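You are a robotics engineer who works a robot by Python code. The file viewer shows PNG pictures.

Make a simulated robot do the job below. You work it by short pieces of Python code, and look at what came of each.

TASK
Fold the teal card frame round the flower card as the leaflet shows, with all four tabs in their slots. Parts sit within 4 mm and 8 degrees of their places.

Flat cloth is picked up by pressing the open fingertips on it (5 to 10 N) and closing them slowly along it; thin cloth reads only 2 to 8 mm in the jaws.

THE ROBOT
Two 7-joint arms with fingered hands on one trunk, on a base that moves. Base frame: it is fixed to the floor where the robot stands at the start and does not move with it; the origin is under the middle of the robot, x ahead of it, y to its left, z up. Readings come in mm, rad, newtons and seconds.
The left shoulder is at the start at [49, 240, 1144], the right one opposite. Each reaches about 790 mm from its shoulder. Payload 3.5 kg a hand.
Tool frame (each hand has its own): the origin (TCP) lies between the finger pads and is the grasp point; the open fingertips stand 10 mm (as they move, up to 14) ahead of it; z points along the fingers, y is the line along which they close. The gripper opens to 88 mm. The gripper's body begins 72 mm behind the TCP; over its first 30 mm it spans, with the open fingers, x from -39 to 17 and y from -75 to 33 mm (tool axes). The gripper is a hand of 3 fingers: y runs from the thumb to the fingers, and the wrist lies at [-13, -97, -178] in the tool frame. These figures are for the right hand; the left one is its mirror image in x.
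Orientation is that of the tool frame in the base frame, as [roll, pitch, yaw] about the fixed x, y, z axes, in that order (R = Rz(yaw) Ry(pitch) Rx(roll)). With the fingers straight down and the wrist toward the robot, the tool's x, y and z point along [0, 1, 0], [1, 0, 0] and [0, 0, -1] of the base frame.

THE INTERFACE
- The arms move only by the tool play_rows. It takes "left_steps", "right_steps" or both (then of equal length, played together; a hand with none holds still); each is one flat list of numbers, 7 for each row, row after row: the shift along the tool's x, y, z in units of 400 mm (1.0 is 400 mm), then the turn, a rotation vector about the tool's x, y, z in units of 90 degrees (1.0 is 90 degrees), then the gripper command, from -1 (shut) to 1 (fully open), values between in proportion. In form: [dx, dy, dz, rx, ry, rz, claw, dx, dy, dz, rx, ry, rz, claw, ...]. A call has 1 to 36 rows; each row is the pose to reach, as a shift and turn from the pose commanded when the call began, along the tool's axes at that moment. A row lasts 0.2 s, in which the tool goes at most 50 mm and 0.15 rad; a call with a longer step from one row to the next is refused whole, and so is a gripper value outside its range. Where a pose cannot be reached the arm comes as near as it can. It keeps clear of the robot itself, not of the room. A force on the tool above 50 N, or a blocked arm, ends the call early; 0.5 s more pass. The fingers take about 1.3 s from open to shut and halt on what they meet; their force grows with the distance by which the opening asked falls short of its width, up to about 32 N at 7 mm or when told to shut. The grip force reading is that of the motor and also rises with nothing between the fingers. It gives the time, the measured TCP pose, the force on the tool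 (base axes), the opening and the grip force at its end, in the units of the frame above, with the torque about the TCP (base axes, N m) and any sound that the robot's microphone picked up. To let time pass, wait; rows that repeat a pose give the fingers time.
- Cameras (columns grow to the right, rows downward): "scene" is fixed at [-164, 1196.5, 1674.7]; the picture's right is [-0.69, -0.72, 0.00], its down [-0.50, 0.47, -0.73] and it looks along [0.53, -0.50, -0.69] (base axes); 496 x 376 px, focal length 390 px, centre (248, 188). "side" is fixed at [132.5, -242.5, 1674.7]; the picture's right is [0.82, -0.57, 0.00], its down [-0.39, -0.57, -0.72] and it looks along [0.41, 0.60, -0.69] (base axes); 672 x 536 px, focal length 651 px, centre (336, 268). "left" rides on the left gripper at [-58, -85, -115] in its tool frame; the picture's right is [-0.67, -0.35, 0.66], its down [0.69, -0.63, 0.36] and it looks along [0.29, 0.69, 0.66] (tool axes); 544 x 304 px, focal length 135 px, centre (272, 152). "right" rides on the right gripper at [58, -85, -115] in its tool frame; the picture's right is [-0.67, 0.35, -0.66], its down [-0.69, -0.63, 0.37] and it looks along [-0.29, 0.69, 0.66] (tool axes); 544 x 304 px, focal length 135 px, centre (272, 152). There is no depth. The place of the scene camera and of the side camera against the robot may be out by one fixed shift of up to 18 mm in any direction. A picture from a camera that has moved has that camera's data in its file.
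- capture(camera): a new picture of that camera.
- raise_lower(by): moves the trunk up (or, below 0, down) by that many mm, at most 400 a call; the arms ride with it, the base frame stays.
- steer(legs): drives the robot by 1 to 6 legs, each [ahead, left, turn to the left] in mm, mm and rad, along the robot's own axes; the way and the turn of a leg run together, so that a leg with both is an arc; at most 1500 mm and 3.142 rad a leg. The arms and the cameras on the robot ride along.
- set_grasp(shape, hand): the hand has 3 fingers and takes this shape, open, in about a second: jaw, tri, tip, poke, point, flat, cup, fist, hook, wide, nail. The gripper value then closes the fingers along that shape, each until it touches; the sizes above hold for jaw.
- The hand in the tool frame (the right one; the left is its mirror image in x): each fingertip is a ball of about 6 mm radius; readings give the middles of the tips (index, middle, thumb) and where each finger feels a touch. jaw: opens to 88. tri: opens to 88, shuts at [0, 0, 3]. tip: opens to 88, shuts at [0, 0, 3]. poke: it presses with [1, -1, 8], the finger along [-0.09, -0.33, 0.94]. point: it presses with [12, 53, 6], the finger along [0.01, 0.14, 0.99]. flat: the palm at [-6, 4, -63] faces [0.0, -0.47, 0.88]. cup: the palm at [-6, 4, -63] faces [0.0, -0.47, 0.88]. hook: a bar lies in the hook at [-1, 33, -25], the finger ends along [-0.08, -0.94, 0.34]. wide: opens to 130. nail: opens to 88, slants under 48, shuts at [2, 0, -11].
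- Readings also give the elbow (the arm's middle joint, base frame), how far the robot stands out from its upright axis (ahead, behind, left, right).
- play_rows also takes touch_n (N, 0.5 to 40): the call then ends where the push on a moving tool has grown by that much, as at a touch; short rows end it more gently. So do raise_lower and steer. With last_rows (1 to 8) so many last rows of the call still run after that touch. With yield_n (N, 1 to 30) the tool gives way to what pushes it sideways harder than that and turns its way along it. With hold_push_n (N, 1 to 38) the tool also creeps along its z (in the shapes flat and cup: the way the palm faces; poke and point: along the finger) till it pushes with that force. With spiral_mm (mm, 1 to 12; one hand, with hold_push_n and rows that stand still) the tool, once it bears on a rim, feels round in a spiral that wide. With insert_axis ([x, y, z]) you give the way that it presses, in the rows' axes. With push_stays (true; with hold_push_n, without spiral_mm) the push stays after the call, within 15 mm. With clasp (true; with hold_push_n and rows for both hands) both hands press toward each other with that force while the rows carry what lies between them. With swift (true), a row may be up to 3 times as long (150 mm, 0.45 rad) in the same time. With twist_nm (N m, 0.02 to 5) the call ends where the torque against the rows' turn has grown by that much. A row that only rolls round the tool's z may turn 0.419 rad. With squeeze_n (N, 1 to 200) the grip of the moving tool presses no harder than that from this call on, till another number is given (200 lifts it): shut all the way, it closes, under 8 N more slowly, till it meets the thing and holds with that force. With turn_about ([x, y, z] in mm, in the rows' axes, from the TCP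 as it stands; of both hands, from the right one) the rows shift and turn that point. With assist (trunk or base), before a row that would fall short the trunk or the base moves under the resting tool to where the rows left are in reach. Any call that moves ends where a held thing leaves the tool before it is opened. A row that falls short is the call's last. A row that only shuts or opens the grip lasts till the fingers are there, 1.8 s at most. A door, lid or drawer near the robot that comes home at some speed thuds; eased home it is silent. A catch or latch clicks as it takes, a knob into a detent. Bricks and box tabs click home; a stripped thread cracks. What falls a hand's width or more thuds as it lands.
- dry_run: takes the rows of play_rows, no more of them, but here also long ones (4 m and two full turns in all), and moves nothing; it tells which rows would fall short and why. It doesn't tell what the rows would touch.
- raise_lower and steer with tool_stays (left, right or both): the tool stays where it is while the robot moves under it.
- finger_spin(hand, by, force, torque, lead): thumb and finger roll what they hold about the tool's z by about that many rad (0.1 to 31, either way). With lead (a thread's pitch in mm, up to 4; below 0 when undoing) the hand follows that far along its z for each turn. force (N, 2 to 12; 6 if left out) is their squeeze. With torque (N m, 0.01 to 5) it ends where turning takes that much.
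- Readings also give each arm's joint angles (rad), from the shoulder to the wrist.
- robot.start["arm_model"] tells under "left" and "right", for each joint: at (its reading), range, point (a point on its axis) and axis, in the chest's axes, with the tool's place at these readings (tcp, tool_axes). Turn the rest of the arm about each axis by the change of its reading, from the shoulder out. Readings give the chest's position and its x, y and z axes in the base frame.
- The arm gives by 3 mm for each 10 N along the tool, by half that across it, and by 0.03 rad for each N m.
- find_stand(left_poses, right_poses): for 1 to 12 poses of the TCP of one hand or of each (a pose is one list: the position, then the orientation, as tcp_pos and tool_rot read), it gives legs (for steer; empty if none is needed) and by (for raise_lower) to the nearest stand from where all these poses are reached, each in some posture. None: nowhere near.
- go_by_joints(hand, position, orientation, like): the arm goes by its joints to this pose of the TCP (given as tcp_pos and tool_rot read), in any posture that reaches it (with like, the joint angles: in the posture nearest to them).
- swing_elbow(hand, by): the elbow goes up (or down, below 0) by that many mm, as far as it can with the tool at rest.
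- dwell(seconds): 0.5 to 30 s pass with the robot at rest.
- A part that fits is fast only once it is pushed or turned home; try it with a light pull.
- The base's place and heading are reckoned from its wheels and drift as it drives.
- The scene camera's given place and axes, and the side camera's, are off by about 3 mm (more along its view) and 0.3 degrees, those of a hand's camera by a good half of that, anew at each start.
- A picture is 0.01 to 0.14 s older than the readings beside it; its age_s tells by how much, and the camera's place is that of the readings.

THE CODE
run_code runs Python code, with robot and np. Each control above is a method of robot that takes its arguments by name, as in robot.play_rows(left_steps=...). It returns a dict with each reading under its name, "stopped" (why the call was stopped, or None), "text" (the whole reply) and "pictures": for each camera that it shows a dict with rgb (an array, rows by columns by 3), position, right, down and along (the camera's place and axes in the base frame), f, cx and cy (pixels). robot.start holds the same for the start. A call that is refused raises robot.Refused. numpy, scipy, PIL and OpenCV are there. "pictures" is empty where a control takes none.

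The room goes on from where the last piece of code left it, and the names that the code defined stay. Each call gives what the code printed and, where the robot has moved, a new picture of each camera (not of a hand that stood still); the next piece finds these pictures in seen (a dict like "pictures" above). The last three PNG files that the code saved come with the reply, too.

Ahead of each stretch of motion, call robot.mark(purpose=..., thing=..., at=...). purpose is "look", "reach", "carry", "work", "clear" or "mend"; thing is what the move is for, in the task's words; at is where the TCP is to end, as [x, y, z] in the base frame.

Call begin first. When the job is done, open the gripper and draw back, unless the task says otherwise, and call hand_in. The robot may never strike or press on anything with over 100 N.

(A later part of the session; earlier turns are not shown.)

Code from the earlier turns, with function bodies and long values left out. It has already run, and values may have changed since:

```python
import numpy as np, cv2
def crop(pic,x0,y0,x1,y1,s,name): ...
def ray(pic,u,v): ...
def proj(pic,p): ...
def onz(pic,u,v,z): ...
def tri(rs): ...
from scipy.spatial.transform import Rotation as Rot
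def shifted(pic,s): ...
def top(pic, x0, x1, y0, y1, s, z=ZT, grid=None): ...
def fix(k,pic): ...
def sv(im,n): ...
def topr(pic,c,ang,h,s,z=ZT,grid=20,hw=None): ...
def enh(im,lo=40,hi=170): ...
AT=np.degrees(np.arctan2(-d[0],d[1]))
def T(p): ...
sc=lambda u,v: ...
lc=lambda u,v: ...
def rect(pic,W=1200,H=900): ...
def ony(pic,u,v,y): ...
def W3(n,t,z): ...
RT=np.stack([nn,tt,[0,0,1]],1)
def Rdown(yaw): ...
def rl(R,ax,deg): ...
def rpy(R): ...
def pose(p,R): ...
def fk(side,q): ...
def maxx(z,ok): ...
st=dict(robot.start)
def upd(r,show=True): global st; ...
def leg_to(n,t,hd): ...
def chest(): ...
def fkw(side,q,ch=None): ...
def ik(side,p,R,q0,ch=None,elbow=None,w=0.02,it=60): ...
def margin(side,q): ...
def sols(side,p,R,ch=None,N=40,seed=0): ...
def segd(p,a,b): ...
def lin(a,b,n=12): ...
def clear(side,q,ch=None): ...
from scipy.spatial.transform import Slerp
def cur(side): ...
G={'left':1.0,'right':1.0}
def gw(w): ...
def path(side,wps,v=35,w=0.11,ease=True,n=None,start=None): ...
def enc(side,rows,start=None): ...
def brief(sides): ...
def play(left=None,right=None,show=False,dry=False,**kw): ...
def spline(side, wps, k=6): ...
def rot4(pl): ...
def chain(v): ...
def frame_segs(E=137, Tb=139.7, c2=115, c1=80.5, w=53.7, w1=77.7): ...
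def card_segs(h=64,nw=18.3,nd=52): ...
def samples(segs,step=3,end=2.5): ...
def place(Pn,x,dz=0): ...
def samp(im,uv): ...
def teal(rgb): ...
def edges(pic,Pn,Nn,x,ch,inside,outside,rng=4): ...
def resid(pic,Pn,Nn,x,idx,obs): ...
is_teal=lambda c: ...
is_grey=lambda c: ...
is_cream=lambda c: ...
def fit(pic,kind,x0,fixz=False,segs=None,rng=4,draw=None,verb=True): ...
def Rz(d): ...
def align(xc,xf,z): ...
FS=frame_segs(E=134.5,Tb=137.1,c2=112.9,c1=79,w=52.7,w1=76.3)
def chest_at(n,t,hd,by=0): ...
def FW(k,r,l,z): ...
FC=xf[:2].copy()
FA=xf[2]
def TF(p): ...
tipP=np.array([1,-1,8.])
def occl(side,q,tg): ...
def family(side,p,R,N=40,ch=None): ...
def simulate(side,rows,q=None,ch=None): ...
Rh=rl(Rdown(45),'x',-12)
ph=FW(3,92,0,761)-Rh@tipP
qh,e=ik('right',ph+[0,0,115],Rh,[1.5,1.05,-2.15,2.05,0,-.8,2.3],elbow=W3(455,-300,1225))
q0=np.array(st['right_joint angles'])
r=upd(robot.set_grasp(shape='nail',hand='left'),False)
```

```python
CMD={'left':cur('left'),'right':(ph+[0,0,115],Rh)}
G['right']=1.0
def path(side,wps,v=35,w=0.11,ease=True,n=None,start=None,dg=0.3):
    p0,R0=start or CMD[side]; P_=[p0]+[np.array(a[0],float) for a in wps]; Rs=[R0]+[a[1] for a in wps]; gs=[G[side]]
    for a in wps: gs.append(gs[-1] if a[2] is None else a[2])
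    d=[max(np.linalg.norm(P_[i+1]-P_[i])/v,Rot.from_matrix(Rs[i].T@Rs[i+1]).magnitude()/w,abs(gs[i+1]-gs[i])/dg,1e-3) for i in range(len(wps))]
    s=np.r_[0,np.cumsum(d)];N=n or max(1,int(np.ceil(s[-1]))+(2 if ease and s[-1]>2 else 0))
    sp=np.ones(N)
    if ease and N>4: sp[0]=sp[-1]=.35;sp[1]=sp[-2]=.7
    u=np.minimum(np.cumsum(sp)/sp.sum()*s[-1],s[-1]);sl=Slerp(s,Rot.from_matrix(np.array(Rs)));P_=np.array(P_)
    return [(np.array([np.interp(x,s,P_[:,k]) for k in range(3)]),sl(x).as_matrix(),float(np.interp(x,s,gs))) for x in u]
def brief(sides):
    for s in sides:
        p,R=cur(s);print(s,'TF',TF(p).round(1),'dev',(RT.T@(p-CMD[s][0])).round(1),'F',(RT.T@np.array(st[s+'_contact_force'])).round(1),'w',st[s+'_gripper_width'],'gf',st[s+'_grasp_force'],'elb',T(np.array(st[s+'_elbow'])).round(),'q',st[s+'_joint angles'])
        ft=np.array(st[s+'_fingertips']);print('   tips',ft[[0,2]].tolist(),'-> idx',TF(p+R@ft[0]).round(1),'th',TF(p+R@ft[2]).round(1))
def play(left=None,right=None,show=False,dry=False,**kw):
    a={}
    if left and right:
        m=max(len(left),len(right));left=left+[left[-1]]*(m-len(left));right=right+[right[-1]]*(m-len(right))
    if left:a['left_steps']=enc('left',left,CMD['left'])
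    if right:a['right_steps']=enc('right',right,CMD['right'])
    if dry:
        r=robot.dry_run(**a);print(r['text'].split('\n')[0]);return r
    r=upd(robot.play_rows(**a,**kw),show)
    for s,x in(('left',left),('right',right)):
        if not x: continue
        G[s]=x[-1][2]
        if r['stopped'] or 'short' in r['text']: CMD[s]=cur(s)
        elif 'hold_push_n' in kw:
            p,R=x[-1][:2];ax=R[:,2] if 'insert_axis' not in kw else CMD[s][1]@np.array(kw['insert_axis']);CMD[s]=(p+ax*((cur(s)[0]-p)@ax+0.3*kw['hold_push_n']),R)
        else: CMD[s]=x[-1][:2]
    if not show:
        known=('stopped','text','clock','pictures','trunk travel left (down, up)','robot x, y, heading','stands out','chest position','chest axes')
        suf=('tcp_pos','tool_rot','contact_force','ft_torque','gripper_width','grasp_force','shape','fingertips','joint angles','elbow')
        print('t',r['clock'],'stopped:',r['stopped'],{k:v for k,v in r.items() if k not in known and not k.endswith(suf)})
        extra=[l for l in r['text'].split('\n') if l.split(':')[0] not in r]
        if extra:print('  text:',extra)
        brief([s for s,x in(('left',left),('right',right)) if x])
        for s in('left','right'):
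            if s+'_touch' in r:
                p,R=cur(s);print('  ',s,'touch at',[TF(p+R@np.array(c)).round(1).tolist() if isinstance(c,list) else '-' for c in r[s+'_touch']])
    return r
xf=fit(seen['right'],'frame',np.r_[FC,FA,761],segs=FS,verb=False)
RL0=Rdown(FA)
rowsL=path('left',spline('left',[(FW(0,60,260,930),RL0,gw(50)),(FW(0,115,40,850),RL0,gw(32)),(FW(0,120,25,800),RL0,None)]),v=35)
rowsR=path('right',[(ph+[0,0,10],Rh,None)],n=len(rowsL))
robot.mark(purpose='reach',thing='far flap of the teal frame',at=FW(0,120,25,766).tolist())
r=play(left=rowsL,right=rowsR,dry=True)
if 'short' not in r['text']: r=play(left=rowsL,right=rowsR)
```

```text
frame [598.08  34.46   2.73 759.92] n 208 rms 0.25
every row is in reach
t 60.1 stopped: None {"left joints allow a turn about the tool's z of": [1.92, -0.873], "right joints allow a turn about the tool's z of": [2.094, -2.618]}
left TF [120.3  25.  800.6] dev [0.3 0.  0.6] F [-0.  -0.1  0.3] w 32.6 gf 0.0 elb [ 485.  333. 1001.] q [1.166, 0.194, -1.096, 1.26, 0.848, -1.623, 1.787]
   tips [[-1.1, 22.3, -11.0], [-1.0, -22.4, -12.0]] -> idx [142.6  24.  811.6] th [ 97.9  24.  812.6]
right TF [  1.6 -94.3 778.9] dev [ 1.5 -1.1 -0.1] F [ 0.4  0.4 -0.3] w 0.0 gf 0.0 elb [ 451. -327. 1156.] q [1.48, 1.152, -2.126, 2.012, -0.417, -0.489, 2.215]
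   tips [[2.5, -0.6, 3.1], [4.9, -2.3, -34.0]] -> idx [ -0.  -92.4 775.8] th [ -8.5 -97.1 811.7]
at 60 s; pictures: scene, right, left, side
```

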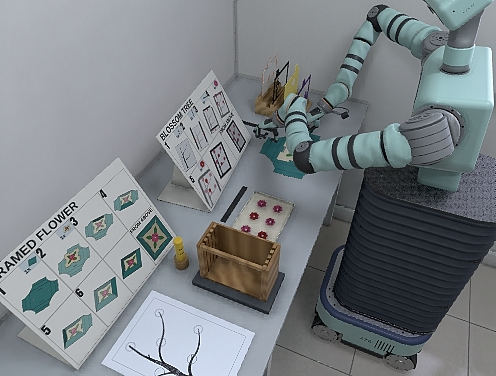

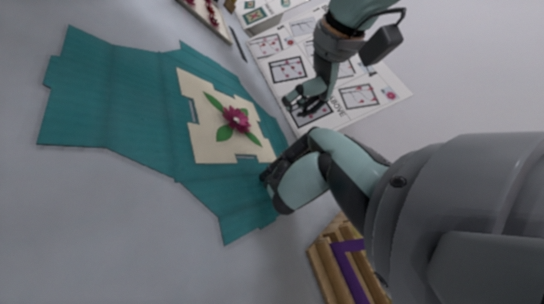

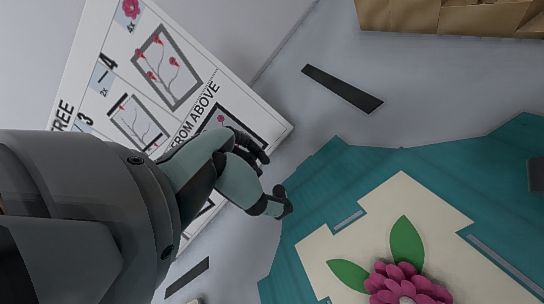

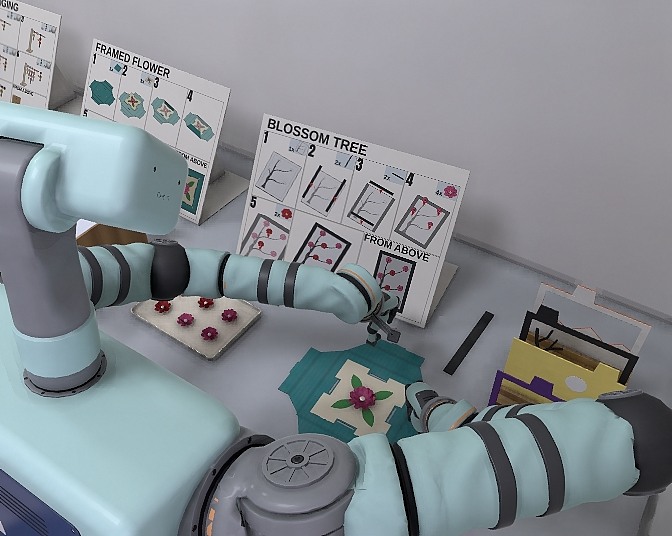

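```python
pic=seen['left']
xl=fit(pic,'frame',np.r_[FC,FA,761],segs=FS);xcl=fit(pic,'card',np.r_[xl[:3],762],verb=False)
xr=fit(seen['right'],'frame',np.r_[FC,FA,761],segs=FS,verb=False)
crop(pic,200,110,350,240,8,'a.png');crop(seen['right'],255,40,365,140,10,'b.png');crop(seen['side'],330,260,440,370,9,'c.png')
```

```text
frame [600.32  37.29   2.79 761.91] n 98 rms 0.23
   {0: 0.1, 1: 0.0, 2: -0.3, 3: -0.0, 4: -0.3, 6: 0.3, 7: 0.2, 8: 0.0, 9: -0.0, 25: 0.2, 26: 0.2, 27: 0.1}
card [599.86  37.57   3.43 761.9 ] n 62 rms 0.16
frame [598.09  35.08   2.61 760.22] n 138 rms 0.31
at 60 s; pictures: a.png, b.png, c.png
```

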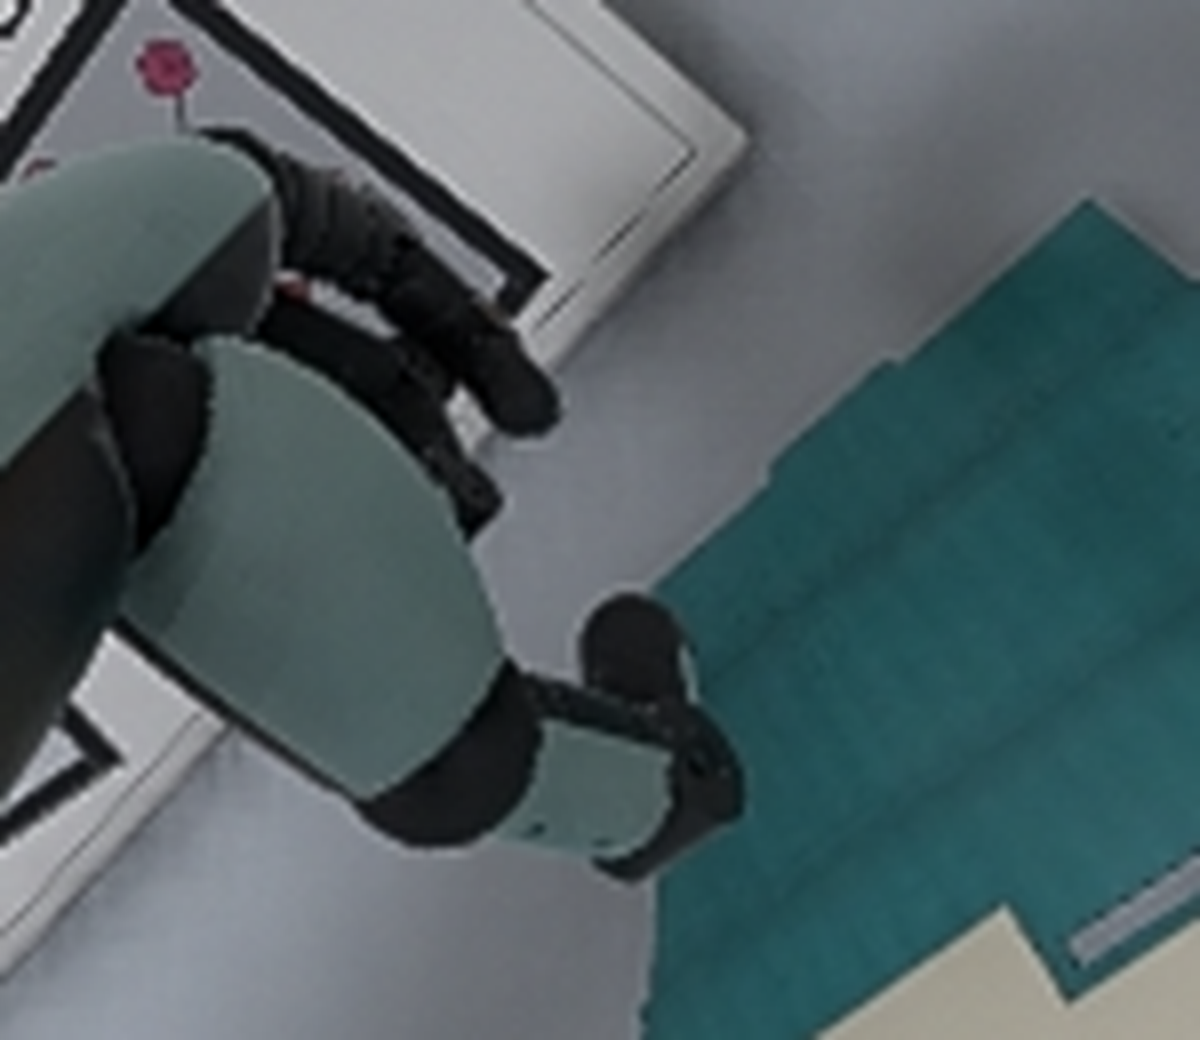

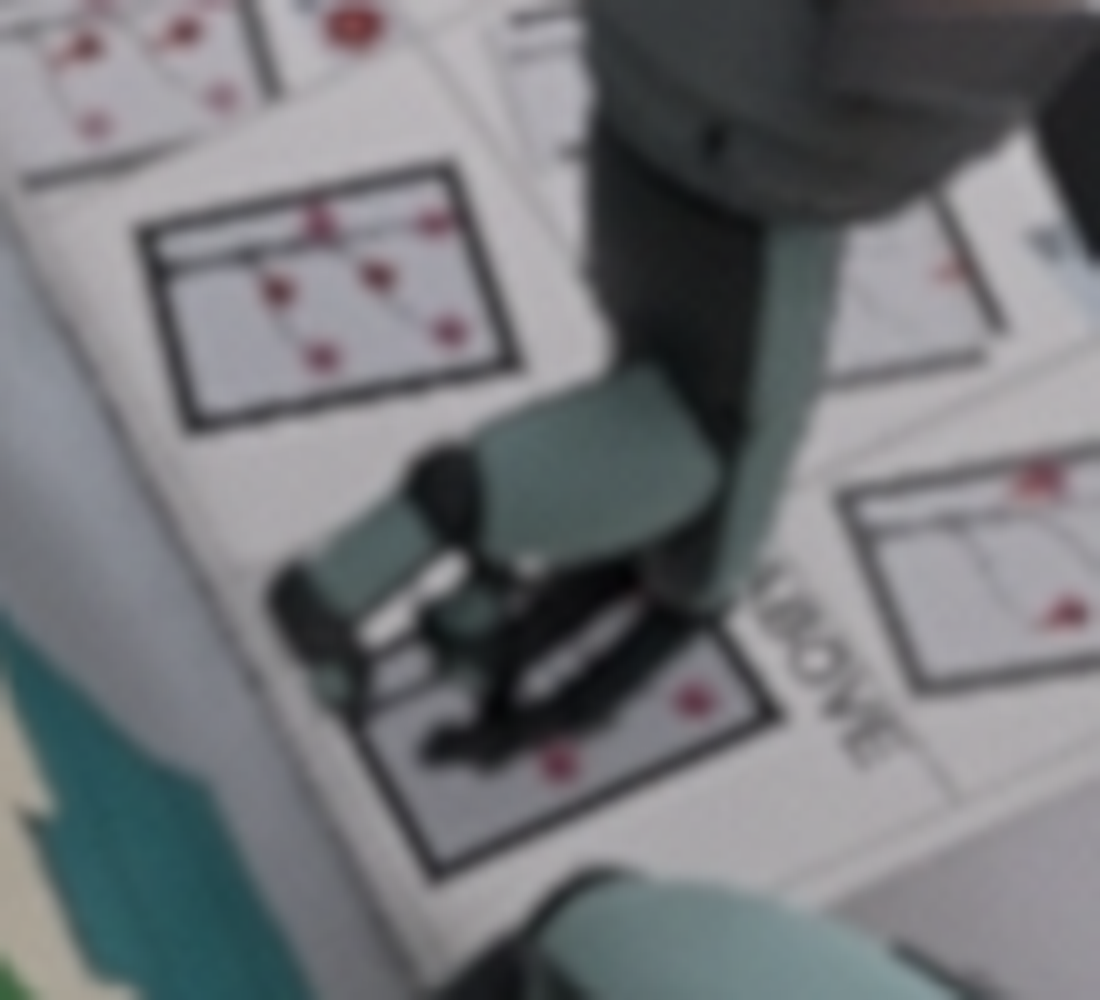

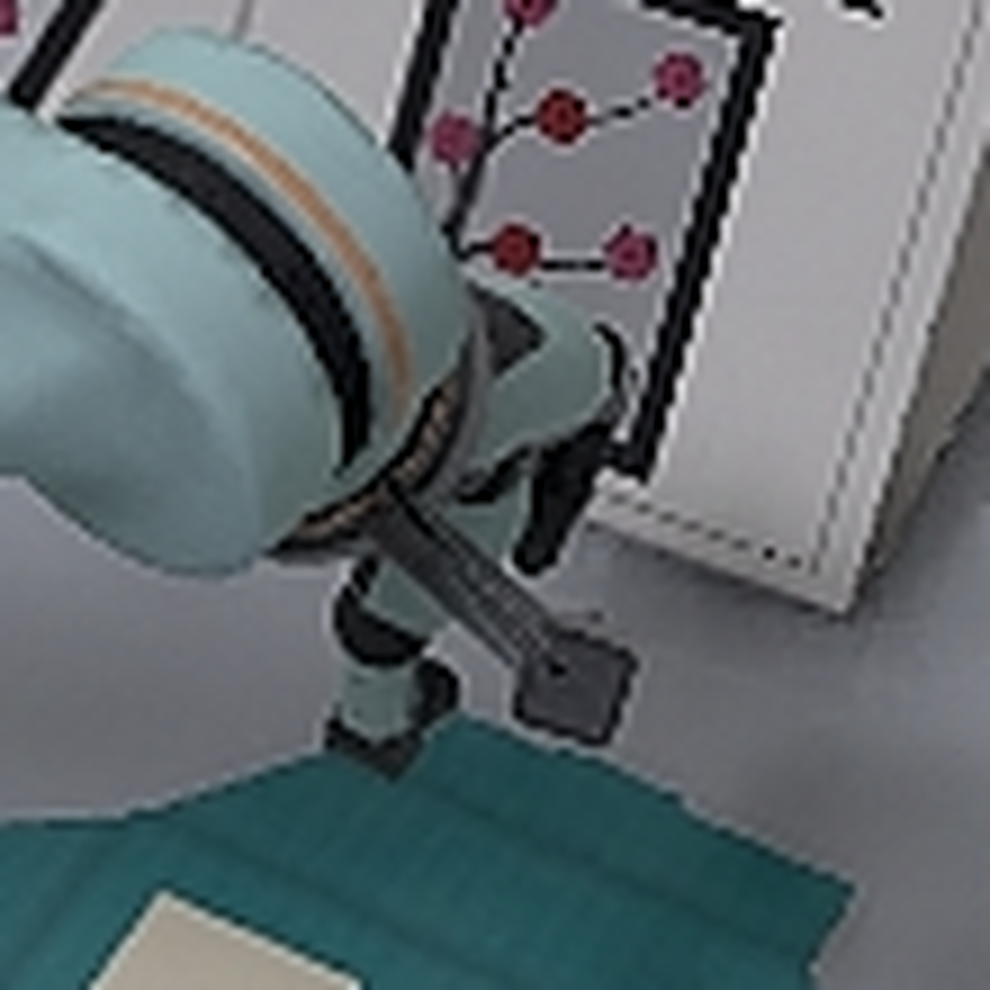

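```python
robot.mark(purpose='work',thing='teal frame (hold it down)',at=ph.tolist())
pR,RR=CMD['right']
r=play(right=[(pR+[0,0,-6],RR,1)]*5,hold_push_n=5,push_stays=True)
FC=np.array([600.3,37.8]);FA=2.75
RL0=rl(Rdown(FA),'x',1.5)
robot.mark(purpose='reach',thing='far flap of the teal frame',at=FW(0,120.5,25,756).tolist())
rows=path('left',[(FW(0,121,25,768),RL0,gw(32))],v=14,ease=False)+[(FW(0,121,25,z),RL0,gw(32)) for z in np.arange(765,748,-1.5)]
r=play(left=rows,touch_n=2.5)
pic=robot.capture(camera='left')['pictures']['left'];crop(pic,200,110,350,240,8,'a.png');brief(['right'])
```

```text
t 61.3 stopped: None {'left_mean force': [-0.01, 0.28, 0.03], 'right_mean force': [0.52, -0.03, 3.93], 'right_still pressing with': 5, 'right_touch': [[4.3, 5.0, 8.9], None, None], "right joints allow a turn about the tool's z of": [2.094, -2.618]}
right TF [  0.8 -93.5 770.3] dev [ 0.  -0.9  1.4] F [-0.2  0.2  5.6] w 0.0 gf 0.0 elb [ 450. -327. 1151.] q [1.438, 1.14, -2.101, 1.988, -0.442, -0.489, 2.218]
   tips [[1.5, 0.6, 2.6], [4.9, -2.3, -34.0]] -> idx [  0.6 -91.6 767.9] th [ -9.3 -96.3 803.1]
   right touch at [[2.9, -85.8, 762.7], '-', '-']
t 65.0 stopped: stopped in row 13 (left hand): the force on the tool changed by as much as was asked; the commanded pose now lies on the row's line, as far along as the tool got {'right_still pressing with': 5, 'right_touch': [[3.9, 3.1, 9.3], None, None], "left joints allow a turn about the tool's z of": [1.571, -0.698], 'stopped in row 13 (left hand)': "the force on the tool changed by as much as was asked; the commanded pose now lies on the row's line, as far along as the tool got"}
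left TF [122.2  25.1 756.8] dev [0. 0. 0.] F [ 0.  -0.2  0.7] w 32.6 gf 0.1 elb [482. 319. 992.] q [1.157, 0.145, -1.155, 1.103, 0.805, -1.464, 1.733]
   tips [[-1.1, 22.3, -11.0], [-1.0, -22.4, -12.0]] -> idx [144.7  24.  767.2] th [100.1  24.1 769.4]
   right touch at [[-0.1, -86.0, 761.9], '-', '-']
right TF [ -1.1 -92.2 770.3] dev [ 0.1 -0.6  1.4] F [0.8 1.1 4.7] w 0.0 gf 0.1 elb [ 450. -327. 1151.] q [1.443, 1.143, -2.103, 1.993, -0.436, -0.49, 2.217]
   tips [[1.9, -0.2, 3.7], [4.9, -2.3, -34.0]] -> idx [ -2.  -90.4 766.6] th [-11.3 -95.  803.1]
at 65 s; pictures: scene, right, left, side, a.png
```

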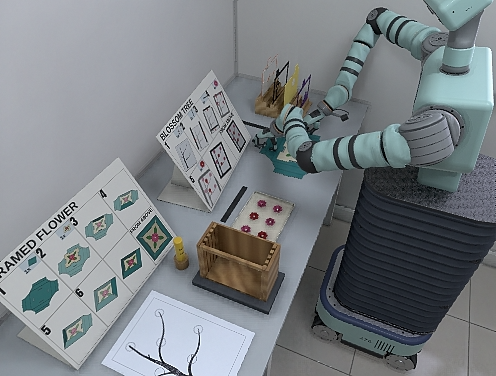

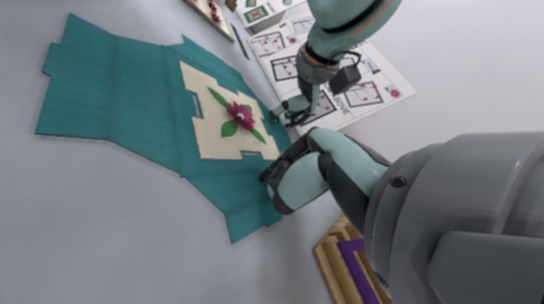

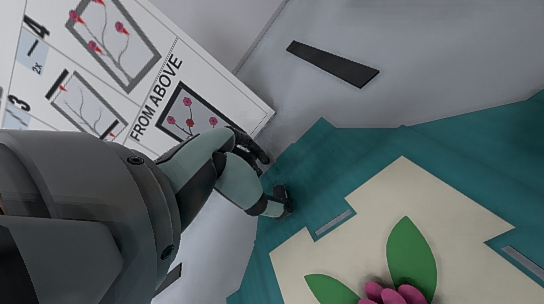

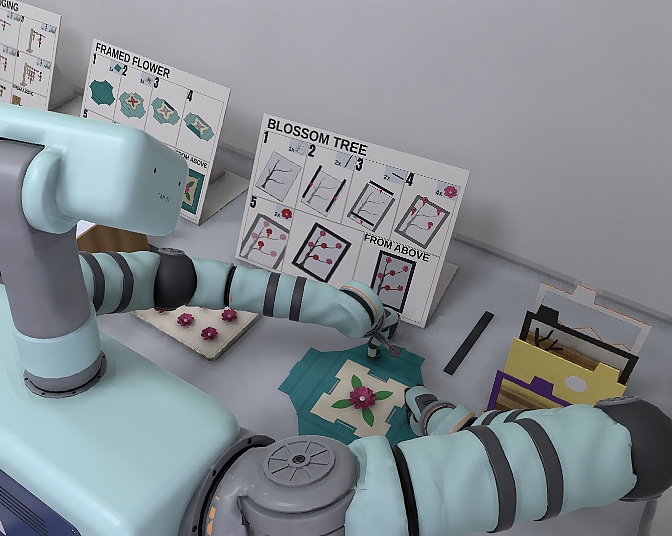

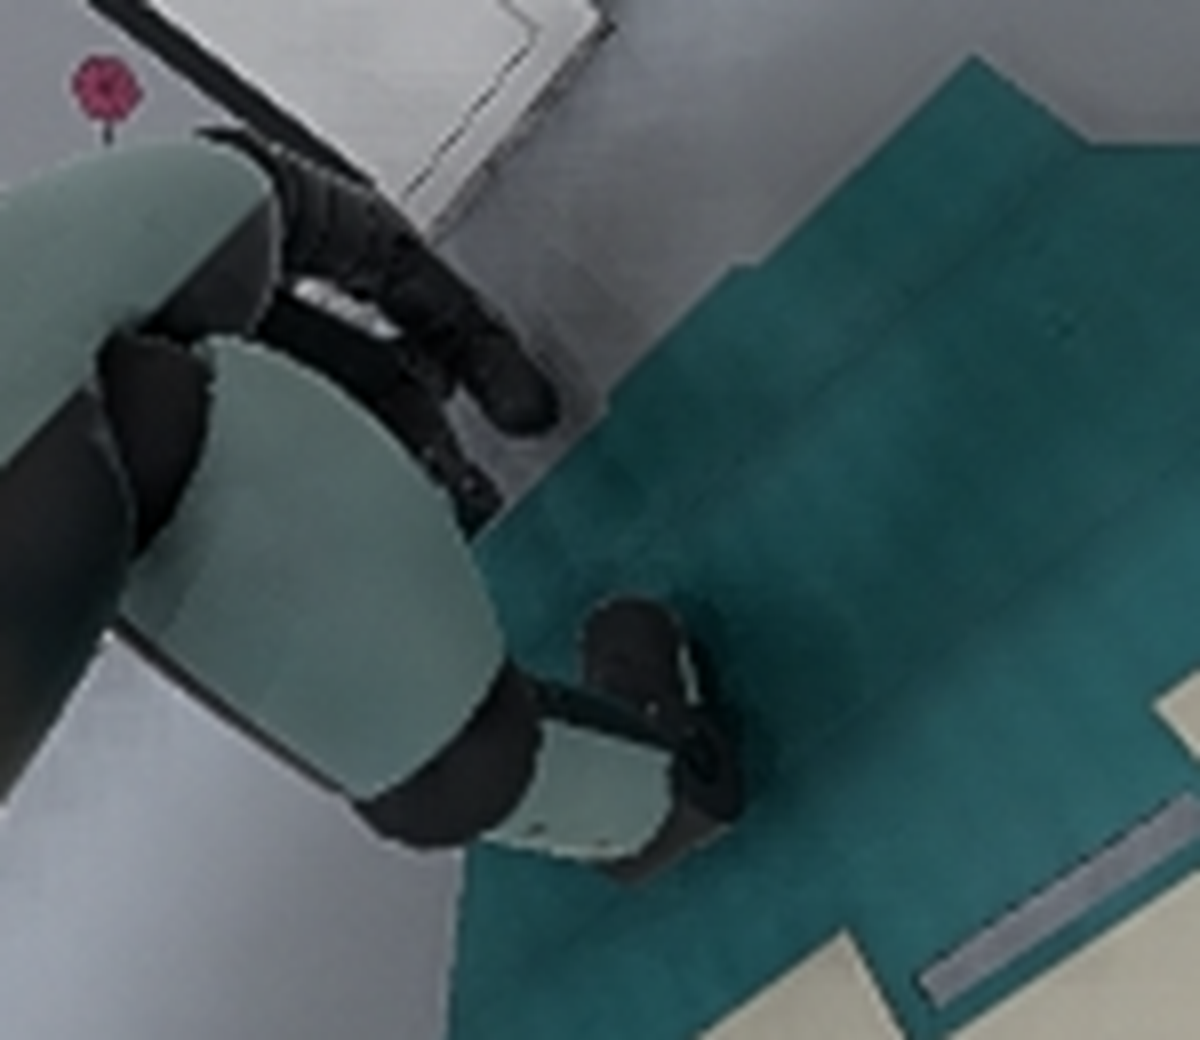

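```python
robot.mark(purpose='work',thing='far flap of the teal frame',at=FW(0,112,25,756).tolist())
p,R=CMD['left']
r=play(left=[(p,R,gw(32))]*4,hold_push_n=4)
p,R=CMD['left'];y=R[:,1].copy();y[2]=0
rows=[(p-y*d/2,R,gw(32-d)) for d in (3,6,9,12,12)]
r=play(left=rows,hold_push_n=4,squeeze_n=6)
pic=robot.capture(camera='left')['pictures']['left'];crop(pic,220,100,370,230,8,'a.png')
```

```text
t 66.3 stopped: None {'left_mean force': [-0.14, 0.33, 3.49], 'left_touch': [[-3.7, 18.6, -4.4], None, [1.6, -18.8, -4.5]], 'right_mean force': [0.31, -0.07, 5.02], 'right_still pressing with': 5, 'right_touch': [[3.5, 3.7, 9.1], None, None], "left joints allow a turn about the tool's z of": [1.571, -0.698]}
left TF [122.6  25.  756.5] dev [ 0.4 -0.1  1.2] F [-0.5  1.1  6.5] w 31.9 gf 0.0 elb [479. 319. 992.] q [1.157, 0.143, -1.155, 1.094, 0.801, -1.457, 1.728]
   tips [[-1.1, 22.3, -11.0], [-1.0, -22.4, -12.0]] -> idx [145.1  23.9 766.9] th [100.5  23.9 769.1]
   left touch at [[141.3, 21.3, 760.4], '-', [103.9, 26.5, 761.5]]
   right touch at [[0.2, -86.0, 762.1], '-', '-']
t 67.8 stopped: None {'left_touch': [[-0.3, 11.9, -5.3], None, [-2.2, -13.2, -5.8]], 'right_still pressing with': 5, 'right_touch': [[3.6, 2.2, 7.5], None, None], "left joints allow a turn about the tool's z of": [1.571, -0.698]}
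left TF [115.8  26.5 754.1] dev [-0.3  1.4  1.2] F [2.9 1.9 3. ] w 20.4 gf 5.7 elb [479. 320. 988.] q [1.143, 0.15, -1.155, 1.127, 0.796, -1.482, 1.749]
   tips [[-2.0, 14.8, -11.8], [-1.5, -14.2, -12.4]] -> idx [130.9  24.5 765.5] th [102.   24.9 766.9]
   left touch at [[127.9, 26.2, 759.1], '-', [102.8, 24.2, 760.2]]
   right touch at [[-2.1, -88.1, 762.7], '-', '-']
at 68 s; pictures: scene, left, side, a.png
```

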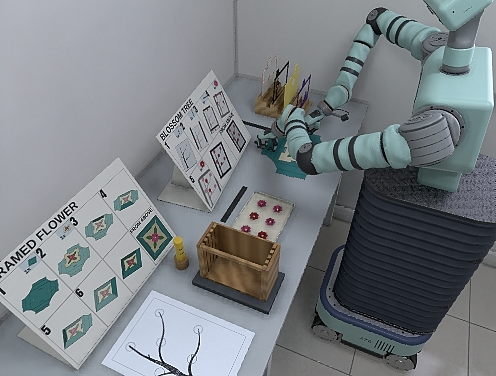

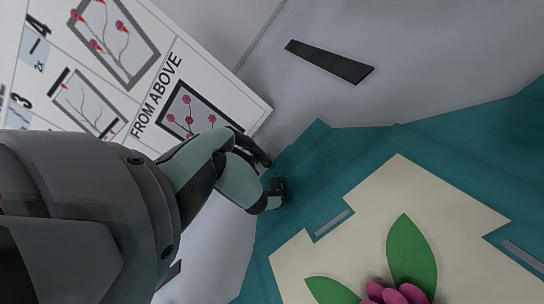

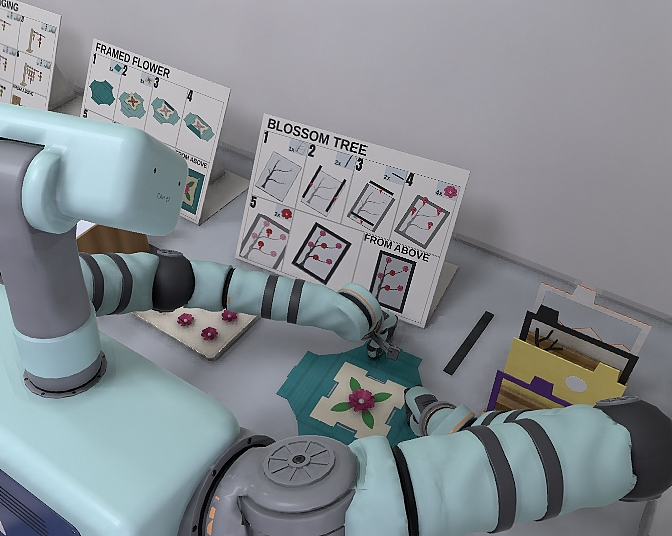

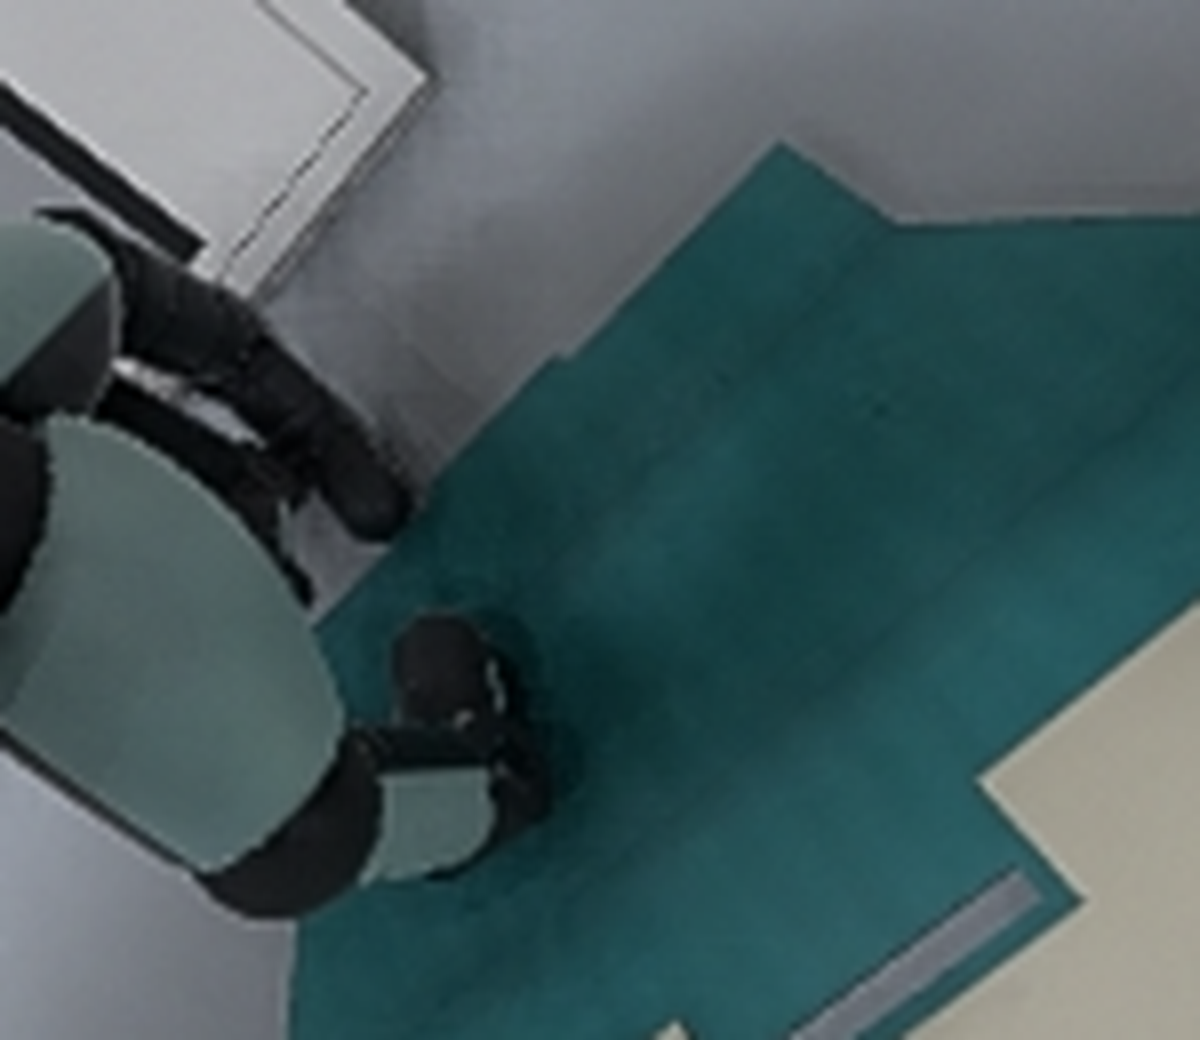

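```python
picR=robot.capture(camera='right')['pictures']['right']
xr=fit(picR,'frame',[594,35,4.5,760.3],segs=FS,verb=False,rng=6);xcr=fit(picR,'card',np.r_[xr[:3],762],verb=False)
xl=fit(pic,'frame',[596,37,4.5,761],segs=FS,rng=6,fixz=True);xcl=fit(pic,'card',np.r_[xl[:3],762.3],verb=False,fixz=True)
sv(enh(topr(pic,W3(xl[0],xl[1],0)[:2],AT+xl[2],150,3.5,z=761,grid=10),10,150),'a.png')
print(st['left_ft_torque'],st['left_tool_rot'])
```

```text
frame [593.84  33.84   4.72 760.89] n 145 rms 0.34
card [594.4   33.88   5.34 762.7 ] n 69 rms 0.18
frame [596.98  36.92   4.55 761.  ] n 78 rms 0.51
   {0: 0.2, 1: 0.1, 2: -0.2, 3: -0.0, 4: -0.5, 6: 1.0, 7: 0.2, 8: -1.5, 26: -0.6, 27: 0.2}
card [595.28  36.82   5.4  762.3 ] n 57 rms 0.31
[-0.02, -0.01, 0.01] [-3.116, -0.002, 2.022]
at 68 s; pictures: a.png
```

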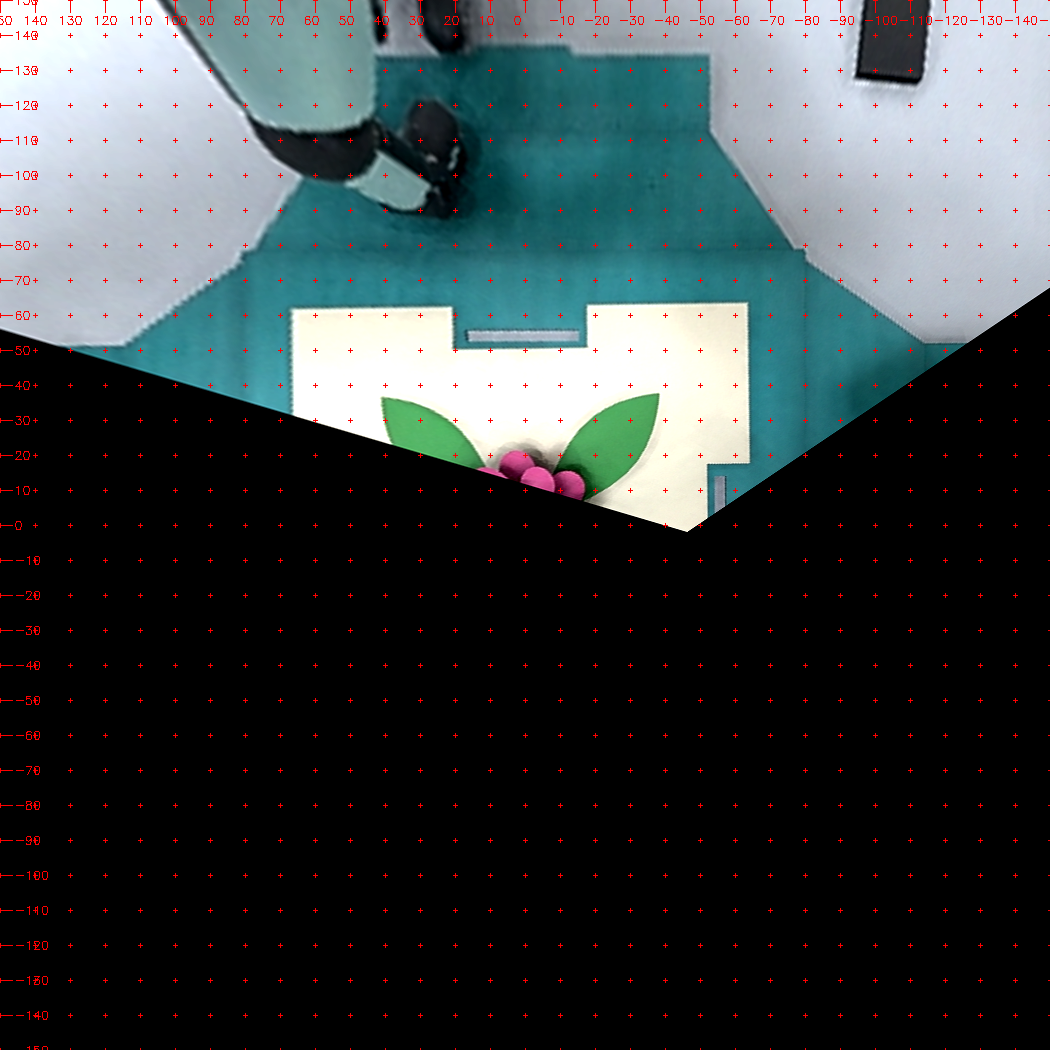

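```python
FC=np.array([596.2,37.0]);FA=4.65
def pivot(p,R,c,deg,shift=np.zeros(3)):
    R2=rl(R,'x',deg);return p+R@c-R2@c+shift,R2
p,R=CMD['left'];c=np.array([-1.5,-12,-5.5])
rows=[(p,R,gw(19))]+[(*pivot(p,R,c,-a),gw(w_)) for a,w_ in ((2,18),(4,17.5),(6,17),(8,17),(10,17),(12,17),(12,17))]
r=play(left=rows,hold_push_n=6,squeeze_n=6)
pic=robot.capture(camera='left')['pictures']['left'];crop(pic,220,100,370,230,8,'a.png')
```

```text
t 70.3 stopped: None {'left_touch': [None, None, [-0.4, -15.6, -6.6]], 'right_still pressing with': 5, 'right_touch': [[4.1, 4.8, 9.5], None, None], "left joints allow a turn about the tool's z of": [1.222, -0.873]}
left TF [121.3  21.8 757.1] dev [-0.7  0.1  1.7] F [ 3.   1.5 11.7] w 19.7 gf 0.1 elb [472. 333. 975.] q [1.093, 0.169, -1.223, 1.229, 0.543, -1.492, 1.911]
   tips [[-2.0, 14.6, -9.9], [-1.4, -14.3, -12.3]] -> idx [133.7  19.4 769.5] th [104.9  20.9 766.6]
   left touch at ['-', '-', [104.7, 21.9, 760.7]]
   right touch at [[0.9, -83.9, 761.2], '-', '-']
at 70 s; pictures: scene, left, side, a.png
```

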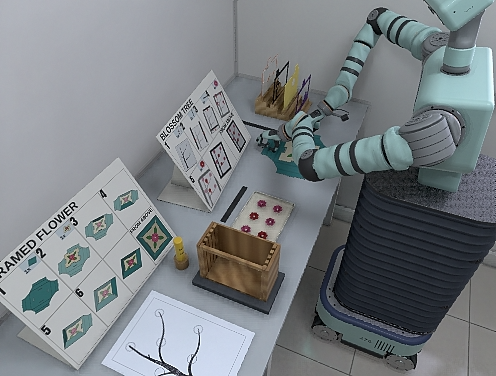

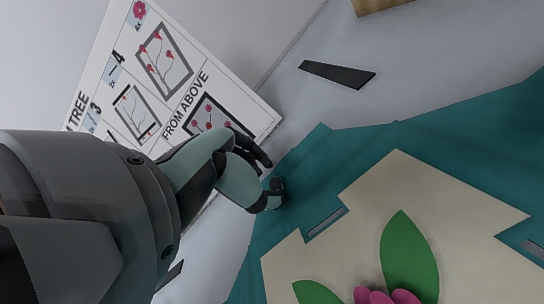

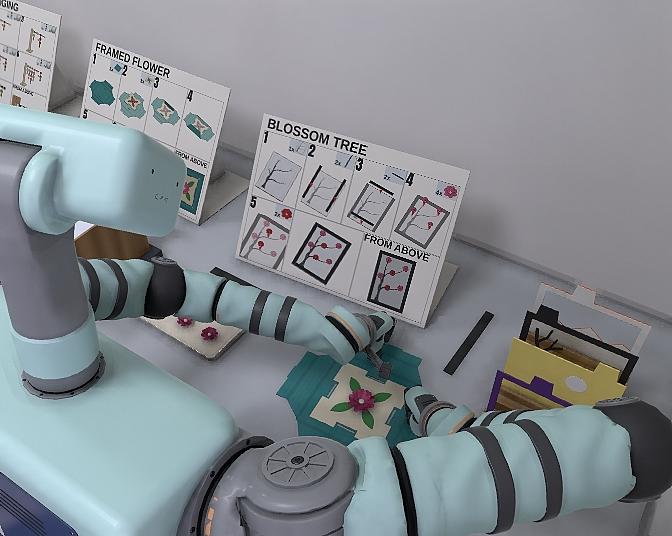

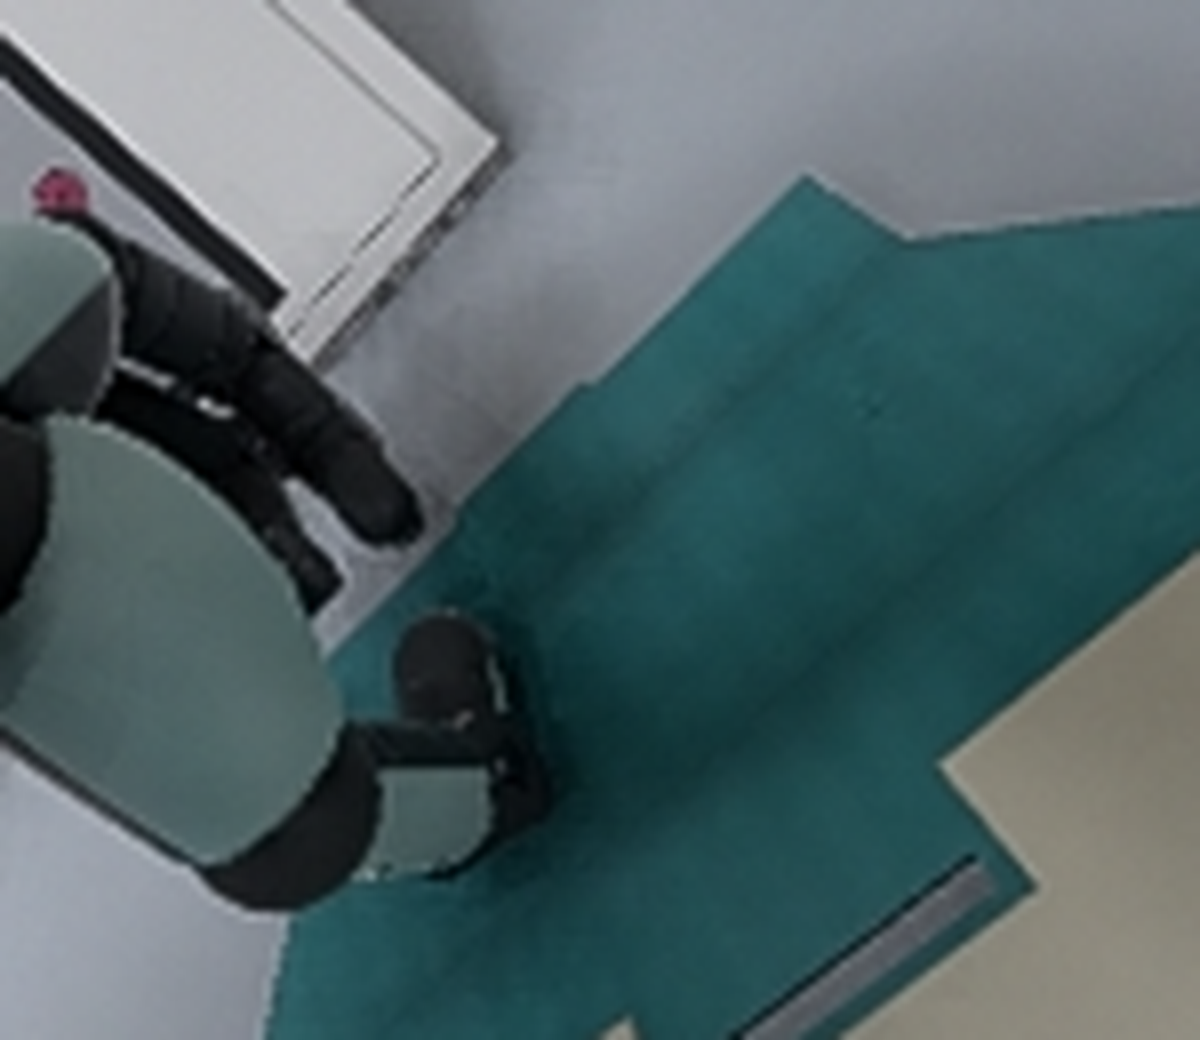

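```python
picR=robot.capture(camera='right')['pictures']['right'];sd=robot.capture(camera='side')['pictures']['side']
xr=fit(picR,'frame',[592,34,5,760.3],segs=FS,verb=True,rng=6);xcr=fit(picR,'card',np.r_[xr[:3],762],verb=False)
xl=fit(pic,'frame',[594,37,5,761],segs=FS,rng=6,fixz=True);xcl=fit(pic,'card',np.r_[xl[:3],762.3],verb=False)
sv(enh(topr(pic,FW(0,80,0,0)[:2],AT+FA,80,5,z=761,grid=10,hw=130),10,150),'a.png')
crop(picR,170,40,350,180,6,'b.png');crop(sd,270,310,440,440,6,'c.png')
```

```text
frame [592.59  33.46   4.74 759.92] n 144 rms 0.34
   {8: -0.2, 10: -0.2, 11: -0.2, 12: 0.1, 13: 0.1, 14: 0.5, 15: 1.1, 16: -0.3, 17: -0.0, 18: -0.3, 19: 0.4, 20: 0.2, 21: 0.1, 22: -0.1, 23: -0.1, 24: 0.1}
card [593.12  33.46   5.45 761.74] n 77 rms 0.16
frame [595.99  36.33   4.88 761.  ] n 82 rms 0.27
   {0: 0.1, 1: 0.1, 2: -0.2, 3: -0.0, 4: -0.5, 6: 0.3, 7: 0.2, 27: 0.2}
card [595.4   36.56   5.53 761.75] n 56 rms 0.17
at 70 s; pictures: a.png, b.png, c.png
```

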